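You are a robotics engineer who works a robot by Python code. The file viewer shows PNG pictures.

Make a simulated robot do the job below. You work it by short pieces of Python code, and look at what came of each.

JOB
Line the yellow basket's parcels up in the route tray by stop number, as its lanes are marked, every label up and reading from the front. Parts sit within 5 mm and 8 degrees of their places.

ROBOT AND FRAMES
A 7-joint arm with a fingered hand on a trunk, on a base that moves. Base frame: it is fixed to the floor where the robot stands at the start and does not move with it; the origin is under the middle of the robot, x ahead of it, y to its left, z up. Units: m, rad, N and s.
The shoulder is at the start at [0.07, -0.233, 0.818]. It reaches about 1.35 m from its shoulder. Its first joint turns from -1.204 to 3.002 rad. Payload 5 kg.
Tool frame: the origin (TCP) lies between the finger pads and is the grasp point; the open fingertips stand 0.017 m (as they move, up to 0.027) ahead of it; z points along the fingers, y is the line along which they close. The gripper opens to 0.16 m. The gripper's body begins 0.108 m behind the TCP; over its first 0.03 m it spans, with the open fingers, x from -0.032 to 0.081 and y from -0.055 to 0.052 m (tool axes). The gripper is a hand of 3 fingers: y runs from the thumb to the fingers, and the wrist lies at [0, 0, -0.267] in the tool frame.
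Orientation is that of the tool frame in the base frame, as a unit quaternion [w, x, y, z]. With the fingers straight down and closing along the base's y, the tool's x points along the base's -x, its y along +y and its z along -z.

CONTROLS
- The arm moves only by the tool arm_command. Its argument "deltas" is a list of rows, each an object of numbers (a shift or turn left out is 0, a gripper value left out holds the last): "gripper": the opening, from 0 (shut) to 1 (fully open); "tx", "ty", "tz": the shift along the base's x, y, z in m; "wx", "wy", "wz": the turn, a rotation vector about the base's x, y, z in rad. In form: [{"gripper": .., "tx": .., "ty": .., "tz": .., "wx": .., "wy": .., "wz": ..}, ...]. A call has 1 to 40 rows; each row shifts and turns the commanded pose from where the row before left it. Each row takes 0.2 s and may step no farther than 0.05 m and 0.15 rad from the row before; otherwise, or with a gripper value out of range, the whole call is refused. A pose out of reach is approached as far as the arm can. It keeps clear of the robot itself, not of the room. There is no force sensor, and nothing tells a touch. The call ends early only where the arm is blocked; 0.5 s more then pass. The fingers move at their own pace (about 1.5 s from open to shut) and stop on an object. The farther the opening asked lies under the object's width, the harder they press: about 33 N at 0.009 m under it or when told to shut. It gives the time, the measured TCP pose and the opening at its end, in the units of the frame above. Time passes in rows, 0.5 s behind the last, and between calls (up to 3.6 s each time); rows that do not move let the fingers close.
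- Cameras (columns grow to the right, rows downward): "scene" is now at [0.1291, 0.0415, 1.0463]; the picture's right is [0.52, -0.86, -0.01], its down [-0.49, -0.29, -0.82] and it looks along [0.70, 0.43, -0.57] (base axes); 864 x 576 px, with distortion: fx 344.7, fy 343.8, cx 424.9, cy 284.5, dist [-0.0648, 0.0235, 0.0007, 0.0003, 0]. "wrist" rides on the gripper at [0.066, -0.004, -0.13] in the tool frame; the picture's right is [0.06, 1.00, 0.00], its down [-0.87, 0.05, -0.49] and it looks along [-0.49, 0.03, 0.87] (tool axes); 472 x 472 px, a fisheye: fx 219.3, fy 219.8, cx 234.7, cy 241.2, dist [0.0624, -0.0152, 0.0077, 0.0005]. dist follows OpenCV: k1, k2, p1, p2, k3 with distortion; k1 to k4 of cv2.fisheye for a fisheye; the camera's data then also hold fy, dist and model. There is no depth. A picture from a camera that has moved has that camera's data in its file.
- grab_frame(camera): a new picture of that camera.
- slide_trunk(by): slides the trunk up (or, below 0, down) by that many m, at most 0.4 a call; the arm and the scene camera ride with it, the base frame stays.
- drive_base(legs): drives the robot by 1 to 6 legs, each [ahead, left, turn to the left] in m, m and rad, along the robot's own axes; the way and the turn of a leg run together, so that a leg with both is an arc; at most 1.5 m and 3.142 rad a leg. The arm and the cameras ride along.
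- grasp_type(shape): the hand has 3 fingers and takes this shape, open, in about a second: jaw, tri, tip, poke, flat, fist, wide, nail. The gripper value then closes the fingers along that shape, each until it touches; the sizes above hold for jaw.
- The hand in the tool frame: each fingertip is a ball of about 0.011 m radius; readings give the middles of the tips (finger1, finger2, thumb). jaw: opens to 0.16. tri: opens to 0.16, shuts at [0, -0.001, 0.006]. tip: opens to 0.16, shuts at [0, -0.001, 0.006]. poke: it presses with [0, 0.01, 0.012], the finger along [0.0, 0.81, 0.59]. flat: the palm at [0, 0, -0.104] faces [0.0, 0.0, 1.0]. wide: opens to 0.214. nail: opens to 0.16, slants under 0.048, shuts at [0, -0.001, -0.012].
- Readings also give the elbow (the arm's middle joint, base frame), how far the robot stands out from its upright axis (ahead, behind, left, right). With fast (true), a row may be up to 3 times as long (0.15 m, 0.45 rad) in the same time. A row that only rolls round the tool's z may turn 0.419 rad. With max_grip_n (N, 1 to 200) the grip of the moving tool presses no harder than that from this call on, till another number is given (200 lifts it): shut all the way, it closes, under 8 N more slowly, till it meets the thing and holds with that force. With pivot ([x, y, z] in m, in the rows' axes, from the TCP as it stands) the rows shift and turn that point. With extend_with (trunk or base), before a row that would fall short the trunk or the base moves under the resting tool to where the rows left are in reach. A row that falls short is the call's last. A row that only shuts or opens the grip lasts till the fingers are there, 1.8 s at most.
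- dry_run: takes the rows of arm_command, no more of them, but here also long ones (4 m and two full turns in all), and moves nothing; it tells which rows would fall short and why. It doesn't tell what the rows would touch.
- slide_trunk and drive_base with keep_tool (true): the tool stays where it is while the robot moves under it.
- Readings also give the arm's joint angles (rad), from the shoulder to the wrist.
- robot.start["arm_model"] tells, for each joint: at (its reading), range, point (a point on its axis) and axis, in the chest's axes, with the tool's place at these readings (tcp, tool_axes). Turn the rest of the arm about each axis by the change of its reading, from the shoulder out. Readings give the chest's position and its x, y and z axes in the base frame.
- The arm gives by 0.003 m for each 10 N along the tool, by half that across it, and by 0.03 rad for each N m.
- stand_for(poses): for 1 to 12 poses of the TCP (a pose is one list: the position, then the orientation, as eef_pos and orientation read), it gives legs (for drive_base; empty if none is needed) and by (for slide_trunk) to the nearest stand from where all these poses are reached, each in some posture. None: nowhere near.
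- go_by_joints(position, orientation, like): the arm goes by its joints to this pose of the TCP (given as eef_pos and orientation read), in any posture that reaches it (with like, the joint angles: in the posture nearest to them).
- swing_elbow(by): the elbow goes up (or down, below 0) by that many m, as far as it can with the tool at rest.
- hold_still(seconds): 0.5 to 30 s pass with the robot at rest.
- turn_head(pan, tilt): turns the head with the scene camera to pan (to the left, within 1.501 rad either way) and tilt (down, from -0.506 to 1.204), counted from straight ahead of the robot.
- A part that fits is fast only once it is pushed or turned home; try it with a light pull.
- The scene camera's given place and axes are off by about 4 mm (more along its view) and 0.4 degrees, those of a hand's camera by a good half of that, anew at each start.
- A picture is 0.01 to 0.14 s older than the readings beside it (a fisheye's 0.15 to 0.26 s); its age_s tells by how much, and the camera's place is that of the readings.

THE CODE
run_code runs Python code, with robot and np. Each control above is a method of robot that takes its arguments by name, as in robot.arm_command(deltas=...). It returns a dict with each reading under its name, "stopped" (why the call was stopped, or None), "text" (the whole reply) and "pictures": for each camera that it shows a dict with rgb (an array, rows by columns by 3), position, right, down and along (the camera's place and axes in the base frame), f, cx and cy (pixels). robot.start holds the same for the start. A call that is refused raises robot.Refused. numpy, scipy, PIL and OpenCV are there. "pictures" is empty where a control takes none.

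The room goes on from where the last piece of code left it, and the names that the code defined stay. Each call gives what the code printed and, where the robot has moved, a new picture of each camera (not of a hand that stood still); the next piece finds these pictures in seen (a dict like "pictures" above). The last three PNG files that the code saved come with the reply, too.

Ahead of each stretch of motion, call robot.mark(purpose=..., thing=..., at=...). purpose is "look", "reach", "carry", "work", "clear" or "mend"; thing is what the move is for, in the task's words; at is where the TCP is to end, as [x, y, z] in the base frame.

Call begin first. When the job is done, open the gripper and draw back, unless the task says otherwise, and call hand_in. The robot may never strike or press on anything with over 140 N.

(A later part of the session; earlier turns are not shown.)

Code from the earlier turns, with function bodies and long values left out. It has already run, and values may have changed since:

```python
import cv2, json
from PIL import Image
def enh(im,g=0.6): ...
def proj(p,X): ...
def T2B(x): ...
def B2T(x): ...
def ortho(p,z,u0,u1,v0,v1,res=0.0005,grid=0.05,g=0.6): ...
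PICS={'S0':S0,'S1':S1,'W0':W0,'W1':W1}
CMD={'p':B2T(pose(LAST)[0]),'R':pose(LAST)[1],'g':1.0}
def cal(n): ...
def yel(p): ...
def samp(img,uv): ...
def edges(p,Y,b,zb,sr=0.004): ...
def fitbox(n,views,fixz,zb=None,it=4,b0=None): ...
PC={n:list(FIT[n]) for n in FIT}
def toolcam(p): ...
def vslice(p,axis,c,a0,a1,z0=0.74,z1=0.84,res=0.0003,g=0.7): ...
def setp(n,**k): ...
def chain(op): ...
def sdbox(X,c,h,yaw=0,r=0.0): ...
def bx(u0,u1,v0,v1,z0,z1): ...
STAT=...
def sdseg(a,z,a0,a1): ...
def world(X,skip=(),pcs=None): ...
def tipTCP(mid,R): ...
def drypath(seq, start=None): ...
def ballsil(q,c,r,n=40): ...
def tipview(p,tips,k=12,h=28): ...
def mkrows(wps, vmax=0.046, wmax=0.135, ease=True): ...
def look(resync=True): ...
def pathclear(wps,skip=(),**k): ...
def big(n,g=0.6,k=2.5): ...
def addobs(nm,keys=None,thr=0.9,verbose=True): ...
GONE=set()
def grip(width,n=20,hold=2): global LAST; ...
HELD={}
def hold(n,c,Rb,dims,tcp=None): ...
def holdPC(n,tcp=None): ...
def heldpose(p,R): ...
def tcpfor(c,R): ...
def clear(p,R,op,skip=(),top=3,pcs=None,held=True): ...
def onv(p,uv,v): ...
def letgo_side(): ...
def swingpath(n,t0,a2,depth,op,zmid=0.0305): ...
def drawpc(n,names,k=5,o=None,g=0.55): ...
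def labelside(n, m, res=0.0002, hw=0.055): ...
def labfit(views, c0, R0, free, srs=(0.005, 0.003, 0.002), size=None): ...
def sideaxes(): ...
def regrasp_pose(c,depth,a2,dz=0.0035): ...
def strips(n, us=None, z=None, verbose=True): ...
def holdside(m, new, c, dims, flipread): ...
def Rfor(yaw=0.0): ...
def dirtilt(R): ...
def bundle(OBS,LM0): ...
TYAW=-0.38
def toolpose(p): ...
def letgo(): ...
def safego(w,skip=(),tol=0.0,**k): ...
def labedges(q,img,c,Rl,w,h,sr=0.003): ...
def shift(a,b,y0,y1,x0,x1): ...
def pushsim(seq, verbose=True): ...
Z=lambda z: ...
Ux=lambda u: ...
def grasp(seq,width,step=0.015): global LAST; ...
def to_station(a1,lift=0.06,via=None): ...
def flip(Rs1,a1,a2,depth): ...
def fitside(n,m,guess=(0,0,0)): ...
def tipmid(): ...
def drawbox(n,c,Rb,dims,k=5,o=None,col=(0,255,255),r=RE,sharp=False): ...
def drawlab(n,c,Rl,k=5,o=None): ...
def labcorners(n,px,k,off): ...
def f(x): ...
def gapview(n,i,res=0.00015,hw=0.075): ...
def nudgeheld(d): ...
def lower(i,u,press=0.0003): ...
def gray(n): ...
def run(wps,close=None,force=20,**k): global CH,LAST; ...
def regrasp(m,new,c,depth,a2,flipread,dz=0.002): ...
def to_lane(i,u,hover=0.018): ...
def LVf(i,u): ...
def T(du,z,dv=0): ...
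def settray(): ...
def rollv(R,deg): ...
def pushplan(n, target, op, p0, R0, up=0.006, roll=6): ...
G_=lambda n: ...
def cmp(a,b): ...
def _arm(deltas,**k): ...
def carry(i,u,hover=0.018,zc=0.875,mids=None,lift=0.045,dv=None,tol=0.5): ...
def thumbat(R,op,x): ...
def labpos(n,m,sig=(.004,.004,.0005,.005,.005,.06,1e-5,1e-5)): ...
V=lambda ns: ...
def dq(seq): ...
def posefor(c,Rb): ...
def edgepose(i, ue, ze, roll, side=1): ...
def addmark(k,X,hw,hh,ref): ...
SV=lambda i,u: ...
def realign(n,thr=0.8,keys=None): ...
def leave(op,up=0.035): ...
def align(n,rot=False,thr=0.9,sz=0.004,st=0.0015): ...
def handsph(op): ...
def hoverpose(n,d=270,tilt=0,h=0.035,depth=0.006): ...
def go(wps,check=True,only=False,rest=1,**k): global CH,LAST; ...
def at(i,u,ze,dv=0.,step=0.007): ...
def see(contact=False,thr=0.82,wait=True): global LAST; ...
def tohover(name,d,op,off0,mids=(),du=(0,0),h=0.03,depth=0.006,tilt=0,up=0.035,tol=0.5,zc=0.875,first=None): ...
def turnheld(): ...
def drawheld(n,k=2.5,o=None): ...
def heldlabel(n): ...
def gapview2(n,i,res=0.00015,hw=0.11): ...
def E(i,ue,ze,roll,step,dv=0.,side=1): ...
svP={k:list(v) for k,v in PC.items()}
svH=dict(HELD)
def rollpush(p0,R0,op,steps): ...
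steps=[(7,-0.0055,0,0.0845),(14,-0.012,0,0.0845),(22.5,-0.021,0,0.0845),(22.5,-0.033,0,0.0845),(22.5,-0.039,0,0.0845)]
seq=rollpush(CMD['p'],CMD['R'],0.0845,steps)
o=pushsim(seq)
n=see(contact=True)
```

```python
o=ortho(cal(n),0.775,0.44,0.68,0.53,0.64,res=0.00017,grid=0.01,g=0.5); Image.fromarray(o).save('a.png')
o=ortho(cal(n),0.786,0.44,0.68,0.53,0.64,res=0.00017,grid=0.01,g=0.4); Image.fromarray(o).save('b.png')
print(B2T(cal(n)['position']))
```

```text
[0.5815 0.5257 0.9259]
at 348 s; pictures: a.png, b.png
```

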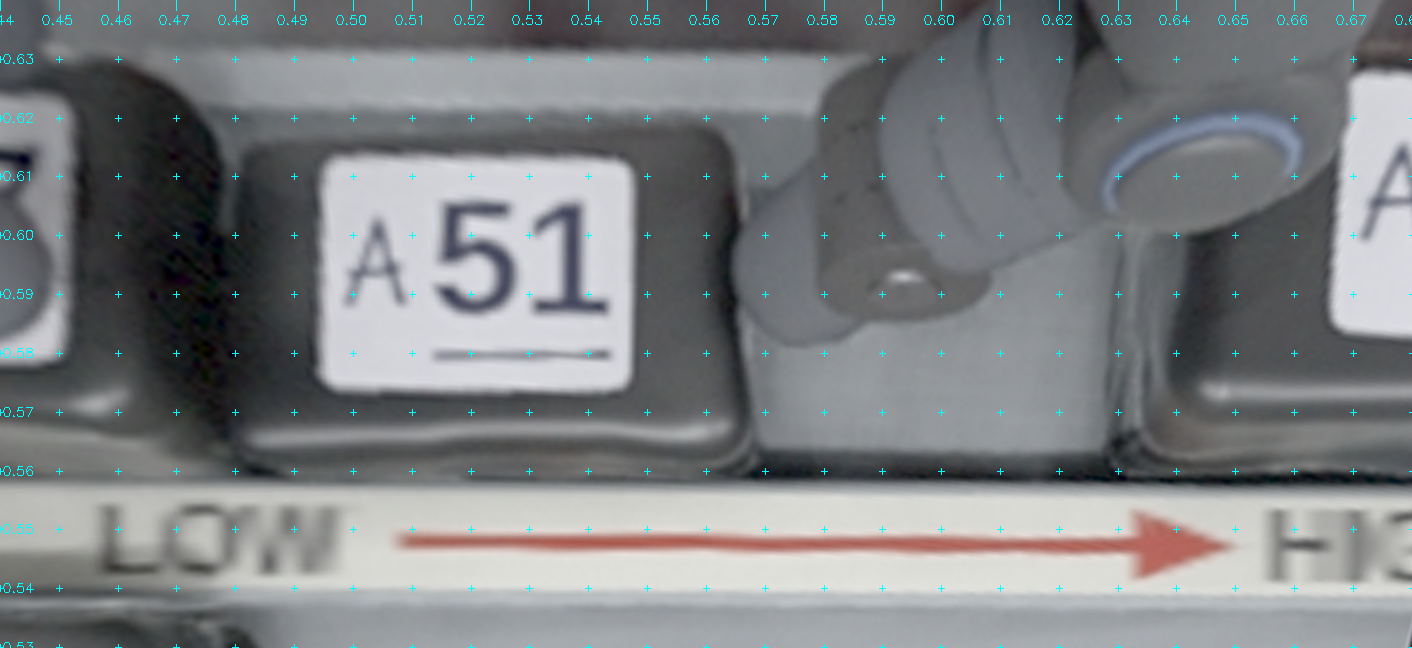

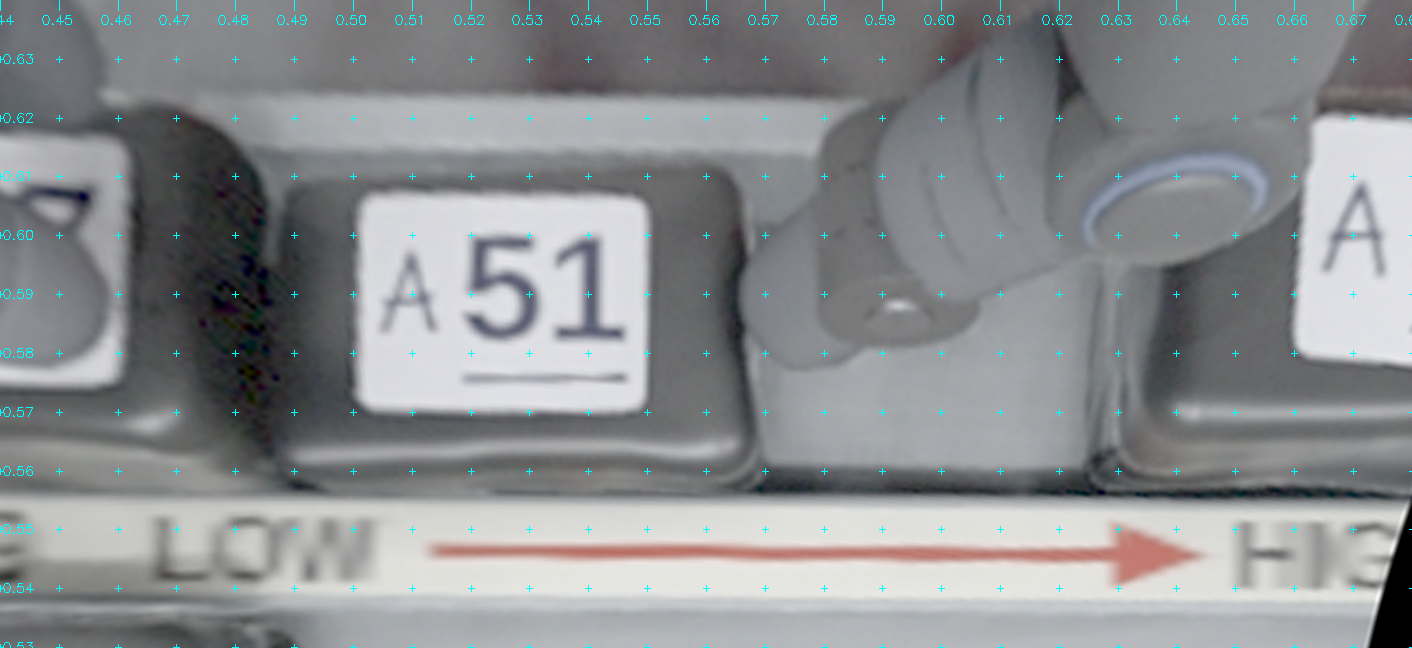

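```python
robot.mark(purpose='work',thing='parcel 51, slid up to 47',at=T2B(CMD['p']+Ux(-0.0025)).round(3).tolist())
go([(CMD['p']+[-0.0025,0,-0.0005],CMD['R'],None,0.004)],ease=False)
n=see(contact=True)
for m in (51,58,27): labpos(n,m)
o=ortho(cal(n),0.775,0.44,0.68,0.53,0.64,res=0.00017,grid=0.01,g=0.5); Image.fromarray(o).save('a.png')
```

```text
t 348.8 rows 2 at [0.5266 0.5896 0.8112] err mm [0.8 1.6 2.8] deg [-0.   0.1  0.3] grip 0.0847 q [ 0.98  1.47 -1.78  1.67 -0.65  0.24  0.36] elbow [0.74 0.3  1.46] 
W97 tcp by camera [0.5252 0.5876 0.8117] off mm [-0.6 -0.4  3.4] deg [-0.01  0.18  0.19]
aligned by mm [ 1.   0.7 -1.9] with 3 marks, rms px 0.24
   aligned - summed rows mm [-1.4 -1.2 -0.2]  reading - summed rows [-0.9  0.1  1.3]  aligned - aim [0.4 0.3 1.4]
51 label [0.5242 0.5881 0.7873] turn [-0.2 -0.2 -1.5] [[12, 12, 12, 12]]
58 label [0.6756 0.5889 0.8033] turn [-0.2  0.  -4.5] [[0, 12, 10, 6]]
27 label [0.4385 0.5085 0.7952] turn [-0.  -0.1  1.2] [[12, 12, 12, 12]]
at 349 s; pictures: scene, wrist, a.png
```

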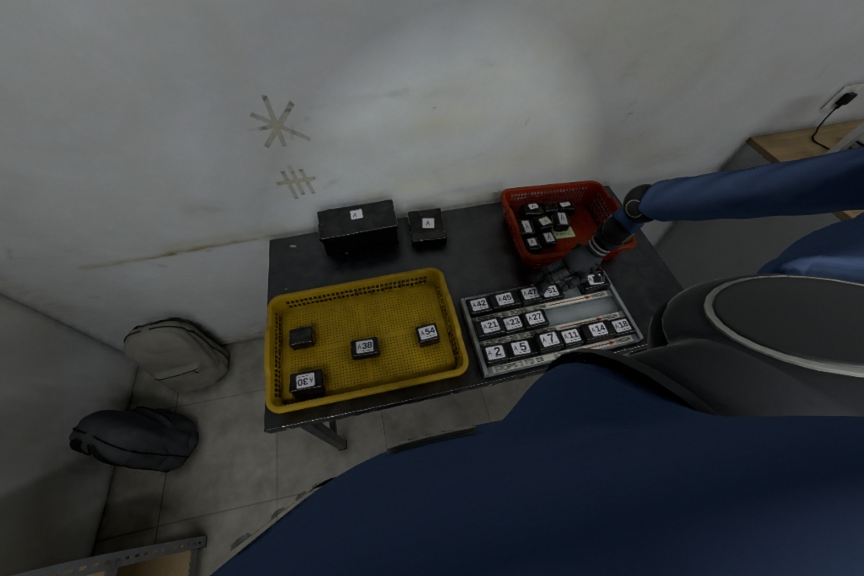

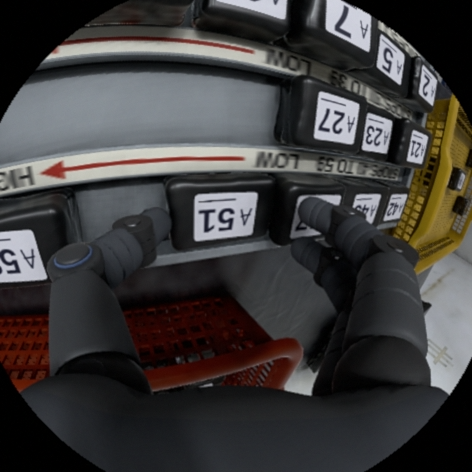

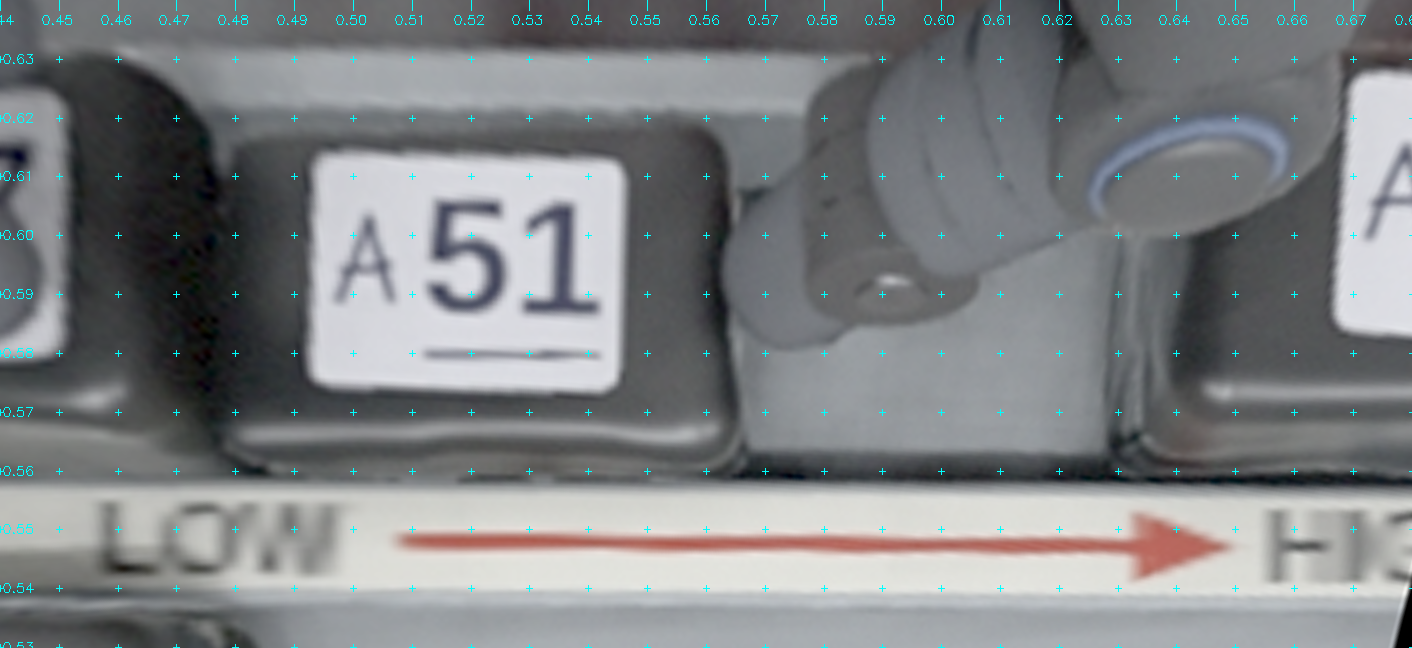

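```python
setp(51,u=0.5242,v=0.5878,yaw=-0.5); setp(58,u=0.676); setp(47,u=0.4508)
p0=CMD['p'].copy(); R0=CMD['R']
first=[(p0+[0.005,0,0.004],R0,None,0.01),(p0+[0.004,0,0.034],rollv(R0,-6),None,0.03)]
n=tohover(54,360,0.072,np.array([-0.0015,0,0.0]),h=0.036,first=first,depth=0.005,tol=1.5)
Image.fromarray(drawpc(n,[54,38],k=2.5)).save('a.png')
c,Rl=labpos(n,54)
```

```text
clear ([(-0.6, 51, 'th0', 0), (8.7, 47, 'f10', 0), (12.8, 'trayfloor', 'th0', 0), (16.9, 'back', 'th0', 0)], 19)
t 353.8 rows 20 at [0.1109 0.5332 0.8334] err mm [-0.3  1.2  3.5] deg [-0.2  0.1 -0.2] grip 0.0711 q [ 1.17  0.8  -1.86  2.08 -1.18 -0.52 -0.19] elbow [0.51 0.56 1.35] 
W98 tcp by camera [0.109  0.5323 0.8331] off mm [-2.5 -1.2  1.6] deg [-0.28  0.13 -0.04]
aligned by mm [ 1.8  0.2 -0.4] with 2 marks, rms px 0.06
   aligned - summed rows mm [-2.2 -1.   1.1]  reading - summed rows [-2.  -0.3  1.9]  aligned - aim [-0.7 -1.   1.1]
54 label [0.1127 0.5343 0.7957] turn [-0.   0.   3.1] [[12, 12, 12, 12]]
at 354 s; pictures: scene, wrist, a.png
```

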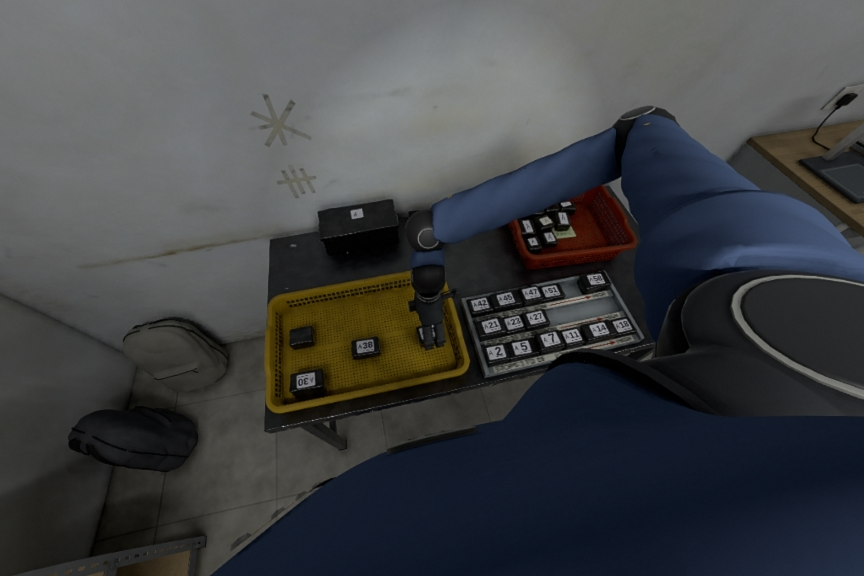

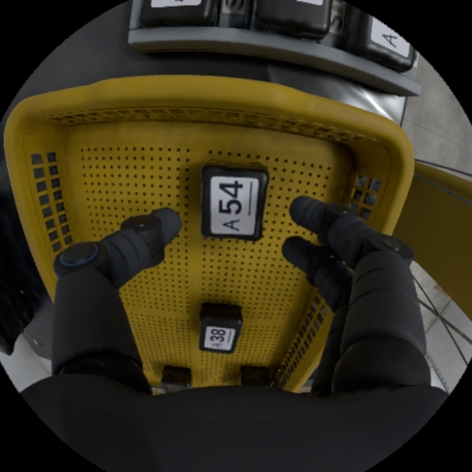

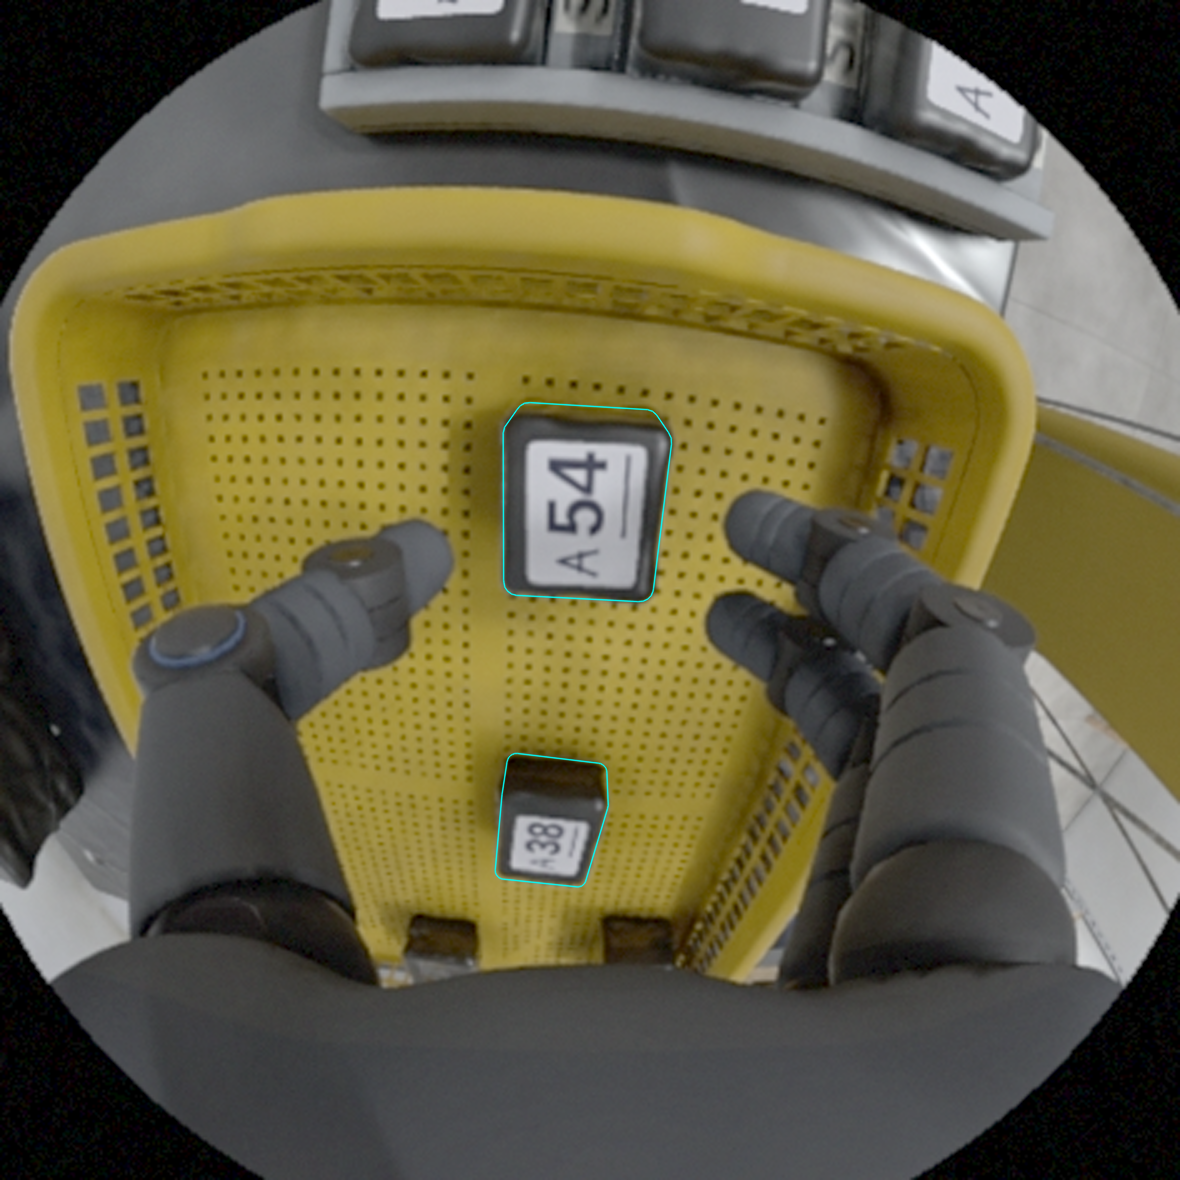

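```python
setp(54,u=0.112,v=0.5343,yaw=2.6,top=0.795)
pg,Rp=hoverpose(54,360,depth=0.005); print(clear(pg,Rp,0.066))
robot.mark(purpose='reach',thing='parcel 54',at=T2B(pg).round(3).tolist())
r=run([(pg+Z(0.012),Rp,0.066,0.014),(pg,Rp,None,0.007)],close=0.042)
GONE.add(('lab',54)); n=see(wait=False,contact=True); c,Rl=labpos(n,54)
Image.fromarray(drawpc(n,[54],k=2.5)).save('a.png')
```

```text
[(6.4, 54, 'th0'), (25.4, 'bfloor', 'th0'), (28.4, 'table', 'th0')]
t 356.5 rows 7 at [0.1118 0.5343 0.7957] grip 0.0496 tips [[14.7, 36.4, 5.9], [-14.2, 35.5, 6.4], [-0.9, -34.7, 3.7]] q [ 1.13  0.79 -1.89  2.02 -1.11 -0.55 -0.26] 
W99 tcp by camera [0.1108 0.534  0.7967] off mm [-1.3  0.7  0.9] deg [0.2  0.04 0.06]
aligned by mm [ 1.  -0.8 -1.8] with 1 marks, rms px 0.08
   aligned - summed rows mm [-2.4 -1.1  0.3]  reading - summed rows [-2.5  0.1  1. ]  aligned - aim [-0.2 -0.1 -0.9]
54 label [0.1117 0.5337 0.7957] turn [ 0.1 -0.   3.5] [[12, 12, 12, 12]]
at 357 s; pictures: scene, wrist, a.png
```

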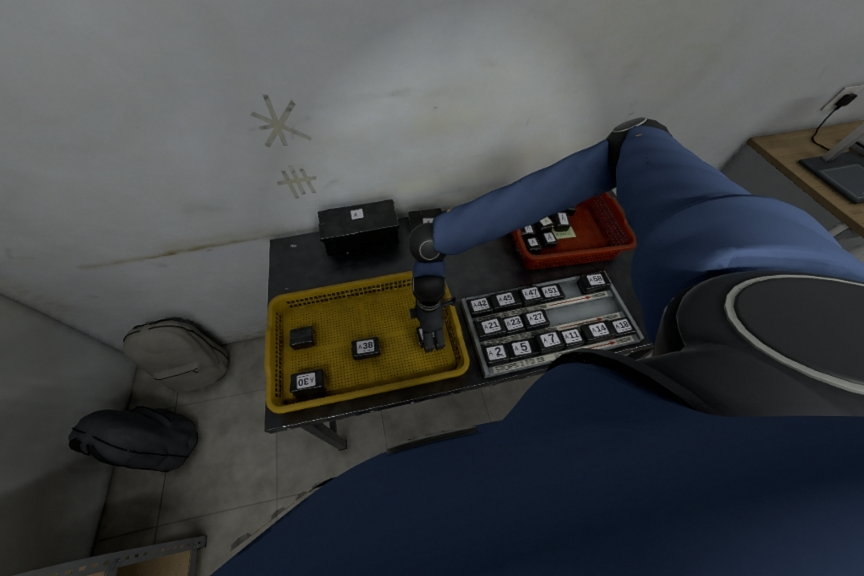

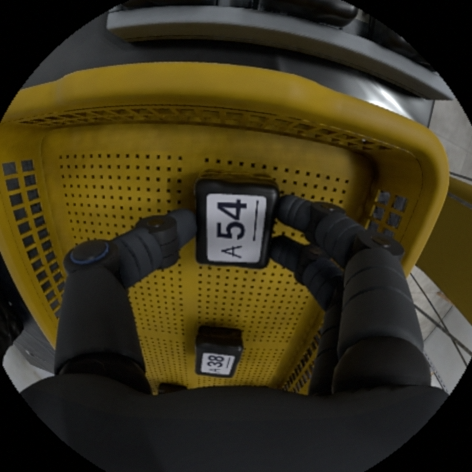

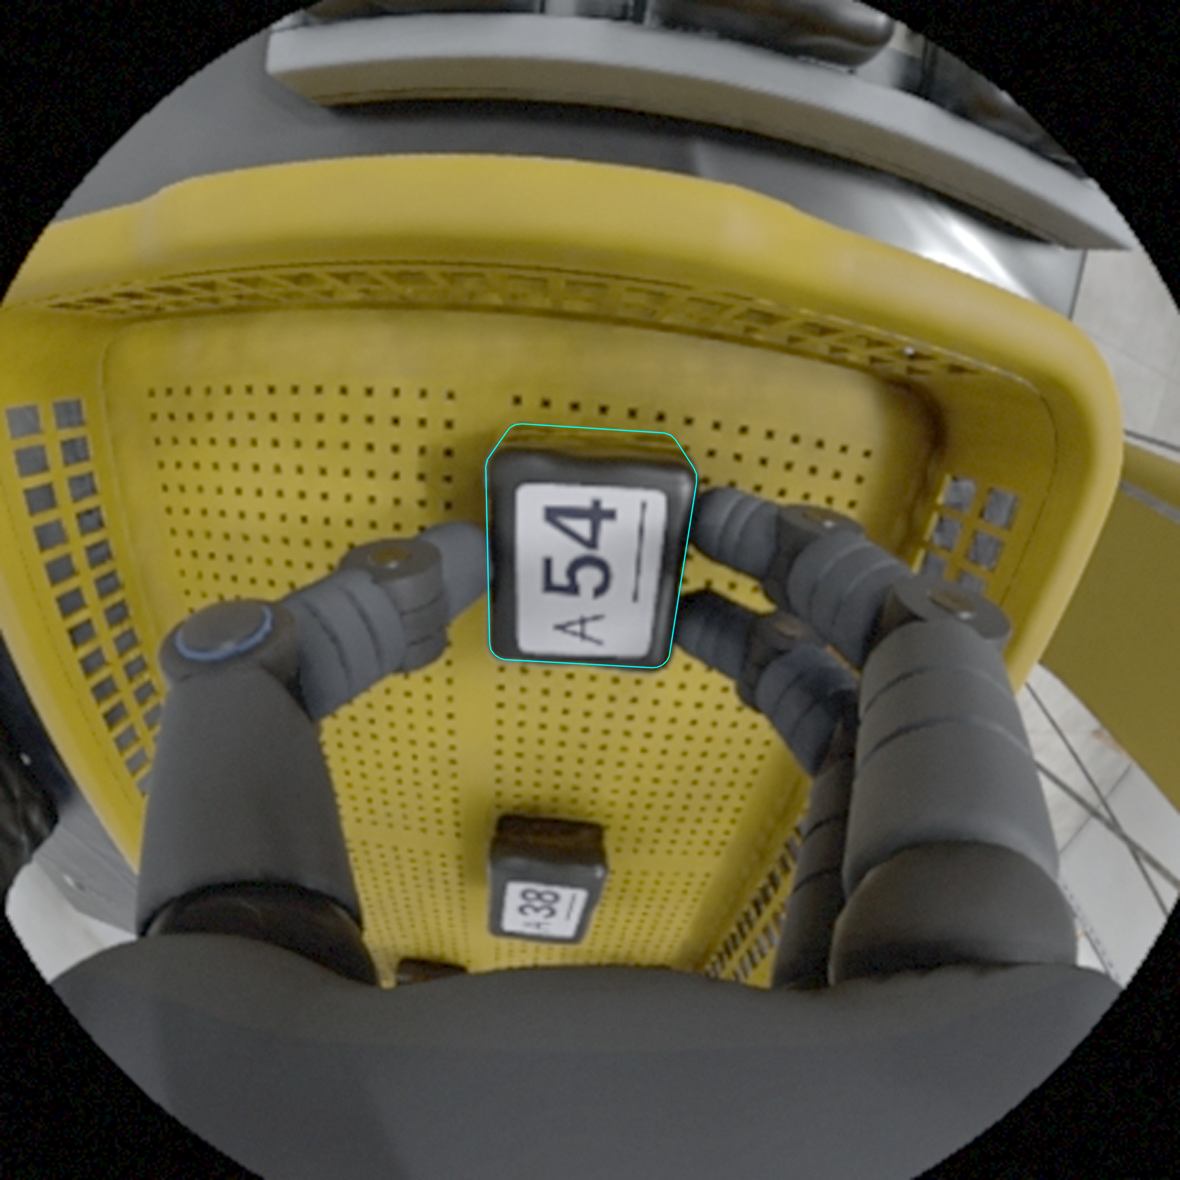

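```python
setp(54,u=0.1115,v=0.5338,yaw=3.2); holdPC(54)
p0=CMD['p'].copy(); Rf=Rfor(TYAW)
mids=[(np.array([p0[0]+0.02,p0[1]+0.002,0.882]),CMD['R'],None),(np.array([0.25,0.55,0.888]),CMD['R'],None),(np.array([0.565,0.582,0.878]),Rf,None)]
n=carry(2,0.595,hover=0.036,mids=mids,dv=0)
heldlabel(n); labpos(n,58)
Image.fromarray(gapview2(n,2)).save('a.png'); Image.fromarray(drawpc(n,[47,58,51],k=2.5,o=drawheld(n))).save('b.png')
```

```text
held 54 centre in tool mm [-0.5 -0.5 21.8] dims [0.0615 0.0527 0.042 ]
end pose (np.float64(359.0), np.float64(-0.0)) [0.5955 0.5866 0.8023] fingers there: [(-16.1, 'red', 'th1'), (0.6, 'back', 'th0'), (12.2, 51, 'f20')]
clear ([(-2.1, 'red', 'th1', 15), (6.7, 58, 'held', 15), (8.5, 51, 'held', 15), (11.2, 'bfloor', 'held', 0)], 16)
Traceback (most recent call last):
  File "code150", line 4, in <module>
    n=carry(2,0.595,hover=0.036,mids=mids,dv=0)
  File "code75", line 11, in carry
    safego(w,tol=tol); return see()
    ~~~~~~^^^^^^^^^^^
  File "code40", line 6, in safego
    assert pc[0][0][0]>=-tol,'model says it touches'
           ^^^^^^^^^^^^^^^^^
AssertionError: model says it touches
at 357 s; pictures: none, as the robot has not moved
```

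```python
print({k:(np.round(c-h,4),np.round(c+h,4)) for k,(c,h) in ((k,(np.array(c),np.array(h))) for k,(c,h) in STAT.items())})
p,R,_,_=at(2,0.6,0.001)
for op in (0.05,0.058):
    P,r,tag=handsph(op); X=p+B2T(P@R.T)
    print(op,[(t,round(x[1]+r_,4),round(x[2],4)) for t,x,r_ in zip(tag,X,r) if t[:2]=='th'][::2])
print([k for k in PICS][-30:])
for nm,k in (('W93','a'),('W95','b'),('W97','c')):
    print(nm,B2T(cal(nm)['position'])); Image.fromarray(big(nm,0.55,2.5)).save(k+'.png')
```

```text
{'table': (array([-0.36 ,  0.358,  0.7  ]), array([0.995, 1.04 , 0.75 ])), 'trayfloor': (array([0.2423, 0.3766, 0.75  ]), array([0.734 , 0.6291, 0.7595])), 'div1': (array([0.2533, 0.3766, 0.7595]), array([0.723 , 0.3991, 0.7725])), 'div2': (array([0.2533, 0.4571, 0.7595]), array([0.723 , 0.4791, 0.7725])), 'div3': (array([0.2533, 0.5371, 0.7595]), array([0.723 , 0.5591, 0.7725])), 'back': (array([0.2423, 0.6171, 0.7595]), array([0.734 , 0.6291, 0.7843])), 'endL': (array([0.2413, 0.3766, 0.7595]), array([0.2533, 0.6291, 0.7843])), 'endR': (array([0.723 , 0.3766, 0.7595]), array([0.735 , 0.6291, 0.7843])), 'red': (array([0.46, 0.65, 0.75]), array([0.865, 0.98 , 0.853])), 'bfloor': (array([-0.312,  0.424,  0.75 ]), array([0.166, 0.716, 0.753])), 'rimF': (array([-0.351,  0.388,  0.8  ]), array([0.205 , 0.406 , 0.8095])), 'rimB': (array([-0.351,  0.734,  0.8  ]), array([0.205 , 0.752 , 0.8095])), 'rimL': (array([-0.351,  0.388,  0.8  ]), array([-0.332 ,  0.752 ,  0.8095])), 'rimR': (array([0.186, 0.388, 0.8  ]), array([0.205 , 0.752 , 0.8095])), 'hanL': (array([-0.351,  0.492,  0.8  ]), array([-0.334 ,  0.647 ,  0.8225])), 'hanR': (array([0.188, 0.492, 0.8  ]), array([0.205 , 0.647 , 0.8225])), 'bigA': (array([-0.22 ,  0.85 ,  0.752]), array([0.1 , 1.02, 0.86]))}
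0.05 [('th0', np.float64(0.6364), np.float64(0.7979)), ('th0', np.float64(0.6399), np.float64(0.8022)), ('th0', np.float64(0.6433), np.float64(0.8066)), ('th0', np.float64(0.6468), np.float64(0.811)), ('th1', np.float64(0.6502), np.float64(0.8153)), ('th1', np.float64(0.6543), np.float64(0.8247)), ('th1', np.float64(0.6584), np.float64(0.8341)), ('th1', np.float64(0.6624), np.float64(0.8435)), ('th1', np.float64(0.6665), np.float64(0.8529)), ('th2', np.float64(0.6706), np.float64(0.8623)), ('th2', np.float64(0.6636), np.float64(0.8736)), ('th2', np.float64(0.6566), np.float64(0.8848)), ('th2', np.float64(0.6496), np.float64(0.896))]
0.058 [('th0', np.float64(0.6404), np.float64(0.7979)), ('th0', np.float64(0.6436), np.float64(0.8025)), ('th0', np.float64(0.6467), np.float64(0.8071)), ('th0', np.float64(0.6499), np.float64(0.8116)), ('th1', np.float64(0.6531), np.float64(0.8162)), ('th1', np.float64(0.6569), np.float64(0.8254)), ('th1', np.float64(0.6608), np.float64(0.8347)), ('th1', np.float64(0.6646), np.float64(0.8439)), ('th1', np.float64(0.6685), np.float64(0.8531)), ('th2', np.float64(0.6723), np.float64(0.8623)), ('th2', np.float64(0.6649), np.float64(0.8736)), ('th2', np.float64(0.6575), np.float64(0.8848)), ('th2', np.float64(0.65), np.float64(0.896))]
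['W71', 'W72', 'W73', 'W74', 'W75', 'W76', 'W77', 'W78', 'W79', 'W80', 'W81', 'W82', 'W83', 'W84', 'W85', 'W86', 'W87', 'W88', 'W89', 'S90', 'W90', 'W91', 'W92', 'W93', 'W94', 'W95', 'W96', 'W97', 'W98', 'W99']
W93 [0.5604 0.5185 0.9332]
W95 [0.5635 0.5252 0.9155]
W97 [0.5792 0.5252 0.9253]
at 357 s; pictures: a.png, b.png, c.png
```

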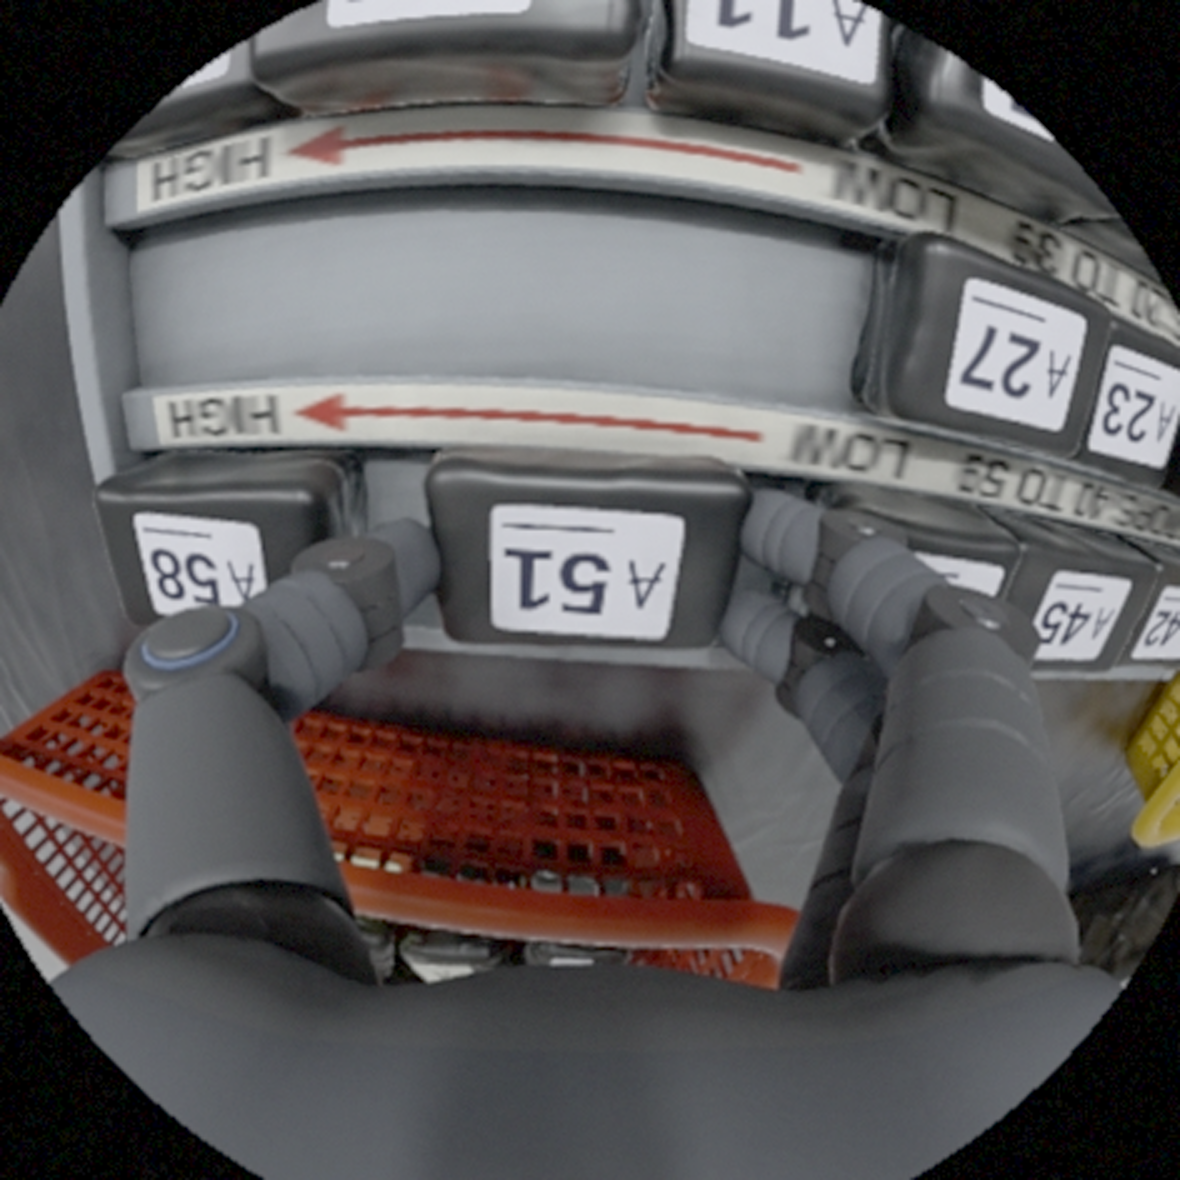

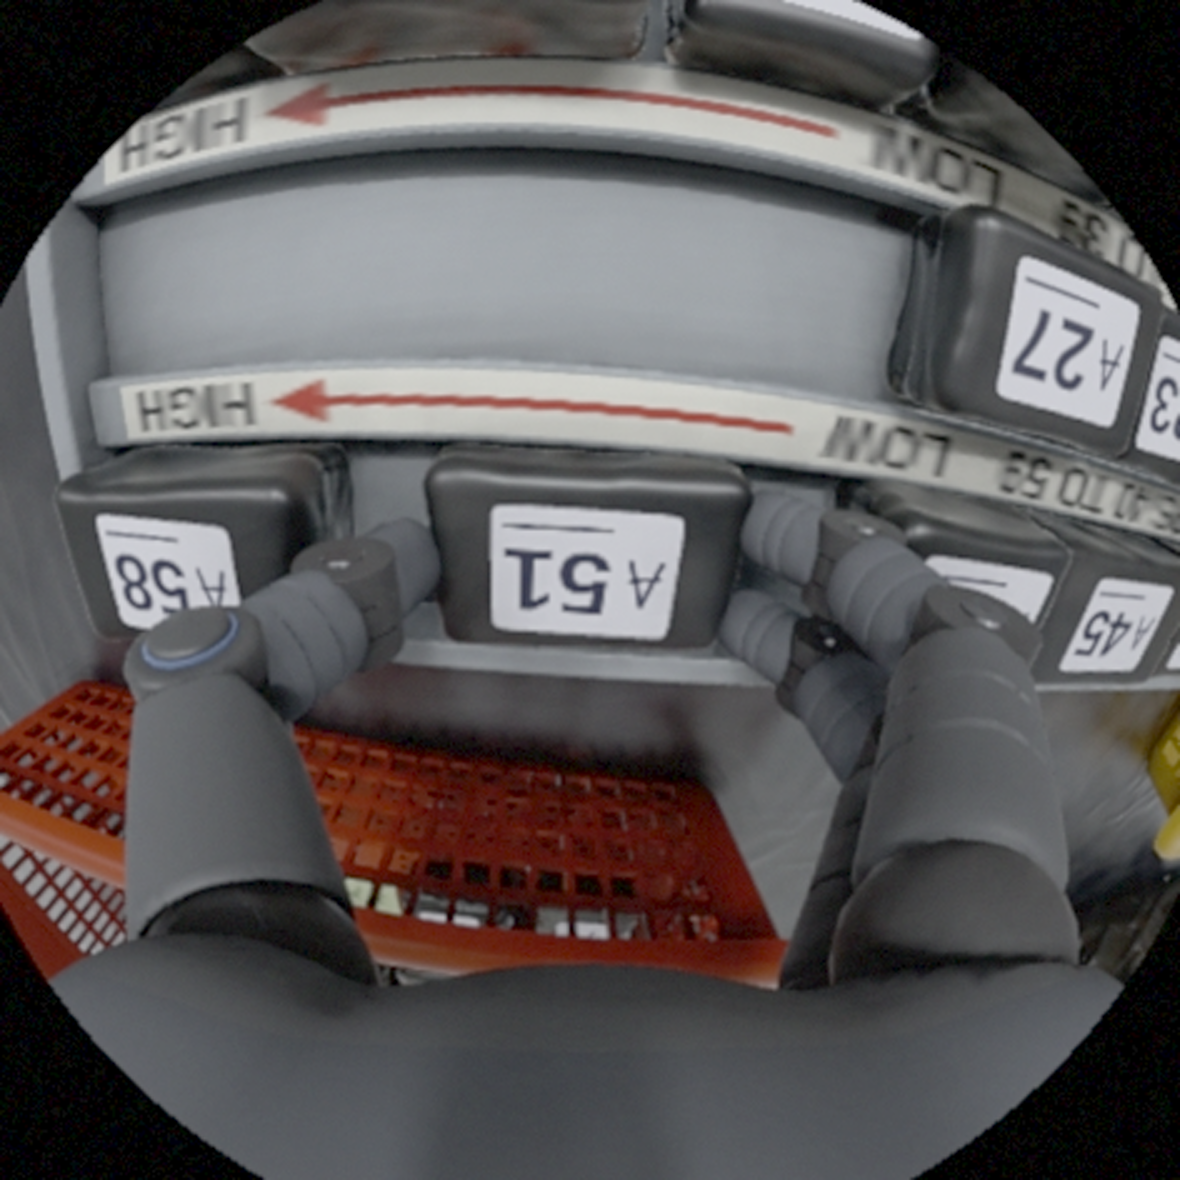

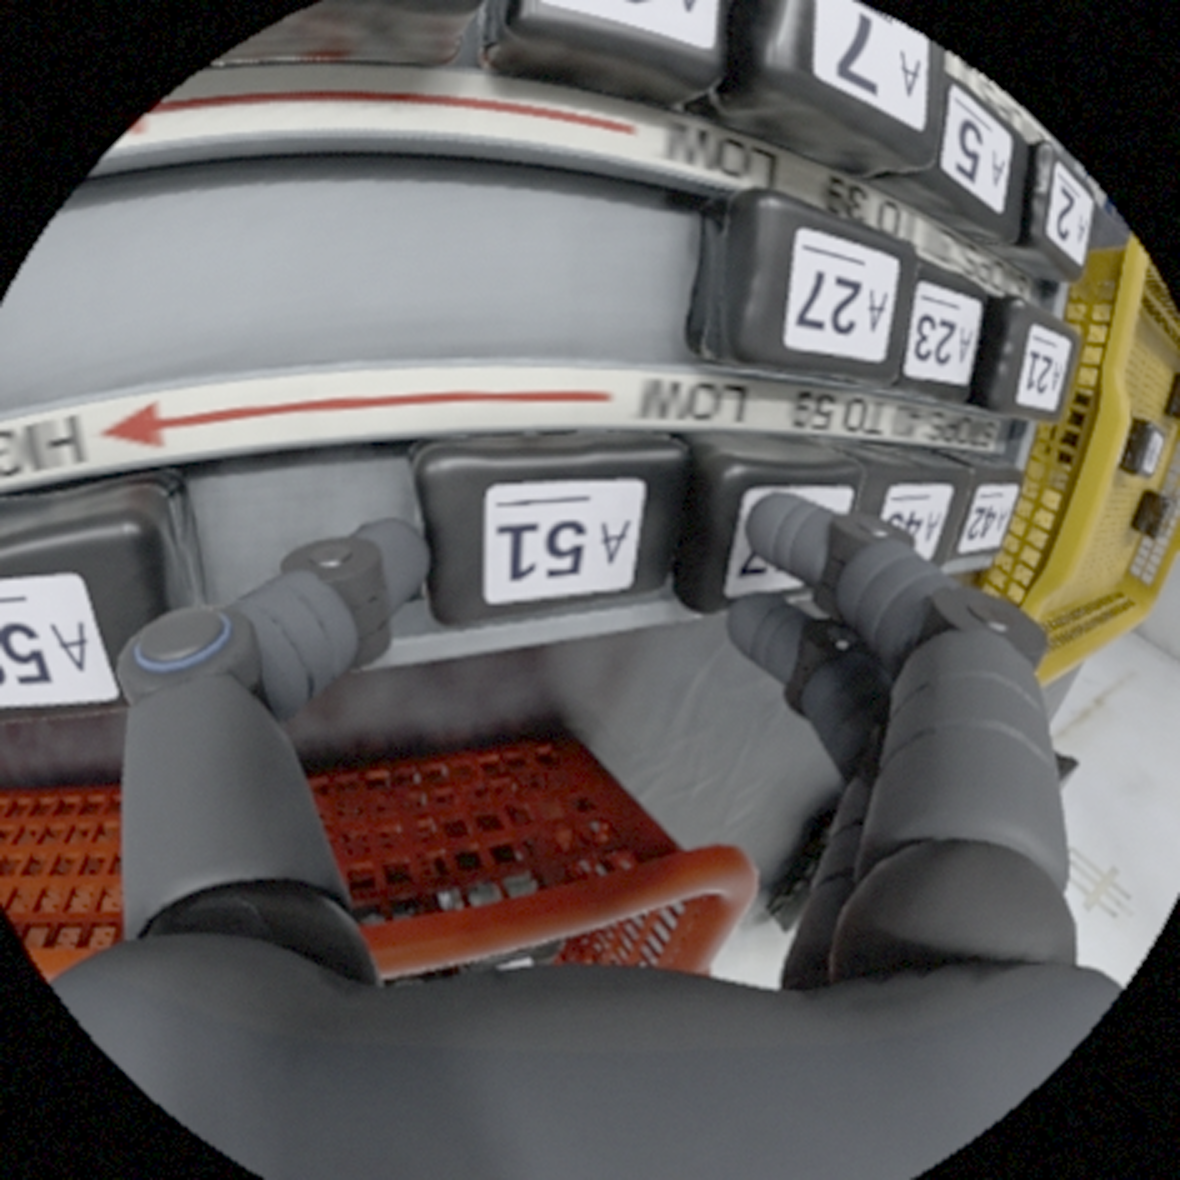

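```python
cands=[]
for k in PICS:
    try: q=cal(k)
    except Exception as e: continue
    P=B2T(q['position'])
    if k[0]=='W' and 0.38<P[0]<0.9:
        X=T2B(np.array([[0.56,0.67,0.845]])); m=proj(q,X)[0]; r_=np.hypot(*(m-[235,241]))
        cands.append((k,P.round(3).tolist(),m.round().tolist(),round(r_)))
for c_ in cands: print(c_)
print(B2T(cal('S90')['position']))
```

```text
('W0', [0.689, 0.063, 1.1], [430.0, 322.0], 211)
('W1', [0.69, 0.063, 1.4], [377.0, 257.0], 143)
('W4', [0.524, 0.417, 1.062], [204.0, 246.0], 31)
('W10', [0.793, 0.496, 0.891], [338.0, 1050.0], 816)
('W11', [0.797, 0.497, 0.889], [351.0, 1052.0], 819)
('W12', [0.534, 0.475, 0.916], [197.0, 311.0], 79)
('W13', [0.532, 0.474, 0.895], [194.0, 333.0], 101)
('W14', [0.532, 0.474, 0.895], [193.0, 334.0], 102)
('W19', [0.788, 0.49, 0.887], [316.0, 1075.0], 838)
('W20', [0.79, 0.495, 0.889], [325.0, 1042.0], 806)
('W21', [0.653, 0.474, 0.914], [323.0, 316.0], 115)
('W22', [0.655, 0.473, 0.89], [326.0, 336.0], 131)
('W23', [0.656, 0.472, 0.887], [326.0, 341.0], 135)
('W24', [0.66, 0.561, 0.944], [365.0, 359.0], 175)
('W25', [0.681, 0.523, 0.947], [364.0, 336.0], 160)
('W26', [0.679, 0.522, 0.93], [368.0, 351.0], 172)
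('W27', [0.679, 0.522, 0.93], [368.0, 349.0], 171)
('W32', [0.788, 0.491, 0.884], [331.0, 1135.0], 899)
('W33', [0.788, 0.492, 0.884], [333.0, 1133.0], 898)
('W43', [0.414, 0.523, 0.946], [64.0, 320.0], 188)
('W44', [0.412, 0.525, 0.923], [50.0, 336.0], 208)
('W45', [0.474, 0.526, 0.922], [77.0, 378.0], 209)
('W46', [0.467, 0.525, 0.922], [68.0, 377.0], 215)
('W51', [0.788, 0.491, 0.884], [321.0, 1110.0], 874)
('W52', [0.789, 0.492, 0.886], [327.0, 1101.0], 865)
('W53', [0.653, 0.317, 0.902], [284.0, 360.0], 129)
('W54', [0.654, 0.316, 0.882], [283.0, 372.0], 139)
('W62', [0.525, 0.429, 0.952], [-60.0, 124.0], 317)
('W63', [0.513, 0.431, 0.935], [-81.0, 116.0], 340)
('W64', [0.51, 0.431, 0.934], [-83.0, 113.0], 343)
('W67', [0.551, 0.363, 0.961], [221.0, 397.0], 157)
('W68', [0.594, 0.364, 0.933], [255.0, 420.0], 180)
('W71', [0.455, 0.429, 0.97], [453.0, 280.0], 221)
('W72', [0.454, 0.426, 0.922], [484.0, 311.0], 259)
('W77', [0.786, 0.489, 0.887], [316.0, 1098.0], 861)
('W78', [0.789, 0.492, 0.883], [333.0, 1115.0], 879)
('W87', [0.469, 0.571, 0.942], [429.0, -21.0], 326)
('W88', [0.472, 0.571, 0.92], [459.0, -44.0], 363)
('W89', [0.466, 0.571, 0.928], [525.0, -33.0], 399)
('W90', [0.464, 0.572, 0.928], [531.0, -29.0], 400)
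('W93', [0.56, 0.518, 0.933], [222.0, 359.0], 119)
('W94', [0.564, 0.526, 0.924], [226.0, 365.0], 124)
('W95', [0.564, 0.525, 0.916], [226.0, 377.0], 136)
('W96', [0.582, 0.526, 0.926], [205.0, 360.0], 122)
('W97', [0.579, 0.525, 0.925], [202.0, 361.0], 125)
[0.0159 0.1246 1.7141]
at 357 s; pictures: none, as the robot has not moved
```

```python
def fan(k,u,v0=0.63,v1=0.73,z0=0.80,z1=0.88,res=0.00025):
    vv,zz=np.meshgrid(np.arange(v0,v1,res),np.arange(z1,z0,-res)); X=T2B(np.c_[np.full(vv.size,u),vv.ravel(),zz.ravel()])
    m=proj(cal(k),X).astype(np.float32).reshape(vv.shape+(2,)); o=np.ascontiguousarray(cv2.remap(enh(PICS[k]['rgb'],0.55),m[...,0],m[...,1],cv2.INTER_CUBIC))
    for v in np.arange(v0,v1,0.01):
        x=int(round((v-v0)/res)); cv2.putText(o,'%d'%round(v*100),(x-8,12),0,0.4,(0,255,255),1)
        for z in np.arange(z0,z1,0.01): cv2.drawMarker(o,(x,int(round((z1-z)/res))),(0,255,255),0,5,1)
    for z in np.arange(z0,z1,0.01): cv2.putText(o,'%d'%round(z*100),(2,int(round((z1-z)/res))+4),0,0.4,(0,255,255),1)
    cv2.putText(o,k,(300,310),0,0.7,(255,255,0),2); return o[:320,:400]
ks=[('W4',0.58),('W12',0.57),('W21',0.62),('W93',0.58),('W95',0.585),('W25',0.65),('W53',0.62),('S90',0.58),('W1',0.6)]
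ims=[fan(k,u) for k,u in ks]
Image.fromarray(np.vstack([np.hstack(ims[i:i+3]) for i in (0,3,6)])).save('a.png')
Image.fromarray(ortho(cal('S90'),0.845,0.42,0.9,0.6,1.0,res=0.0005)).save('b.png')
```

```text
at 357 s; pictures: a.png, b.png
```

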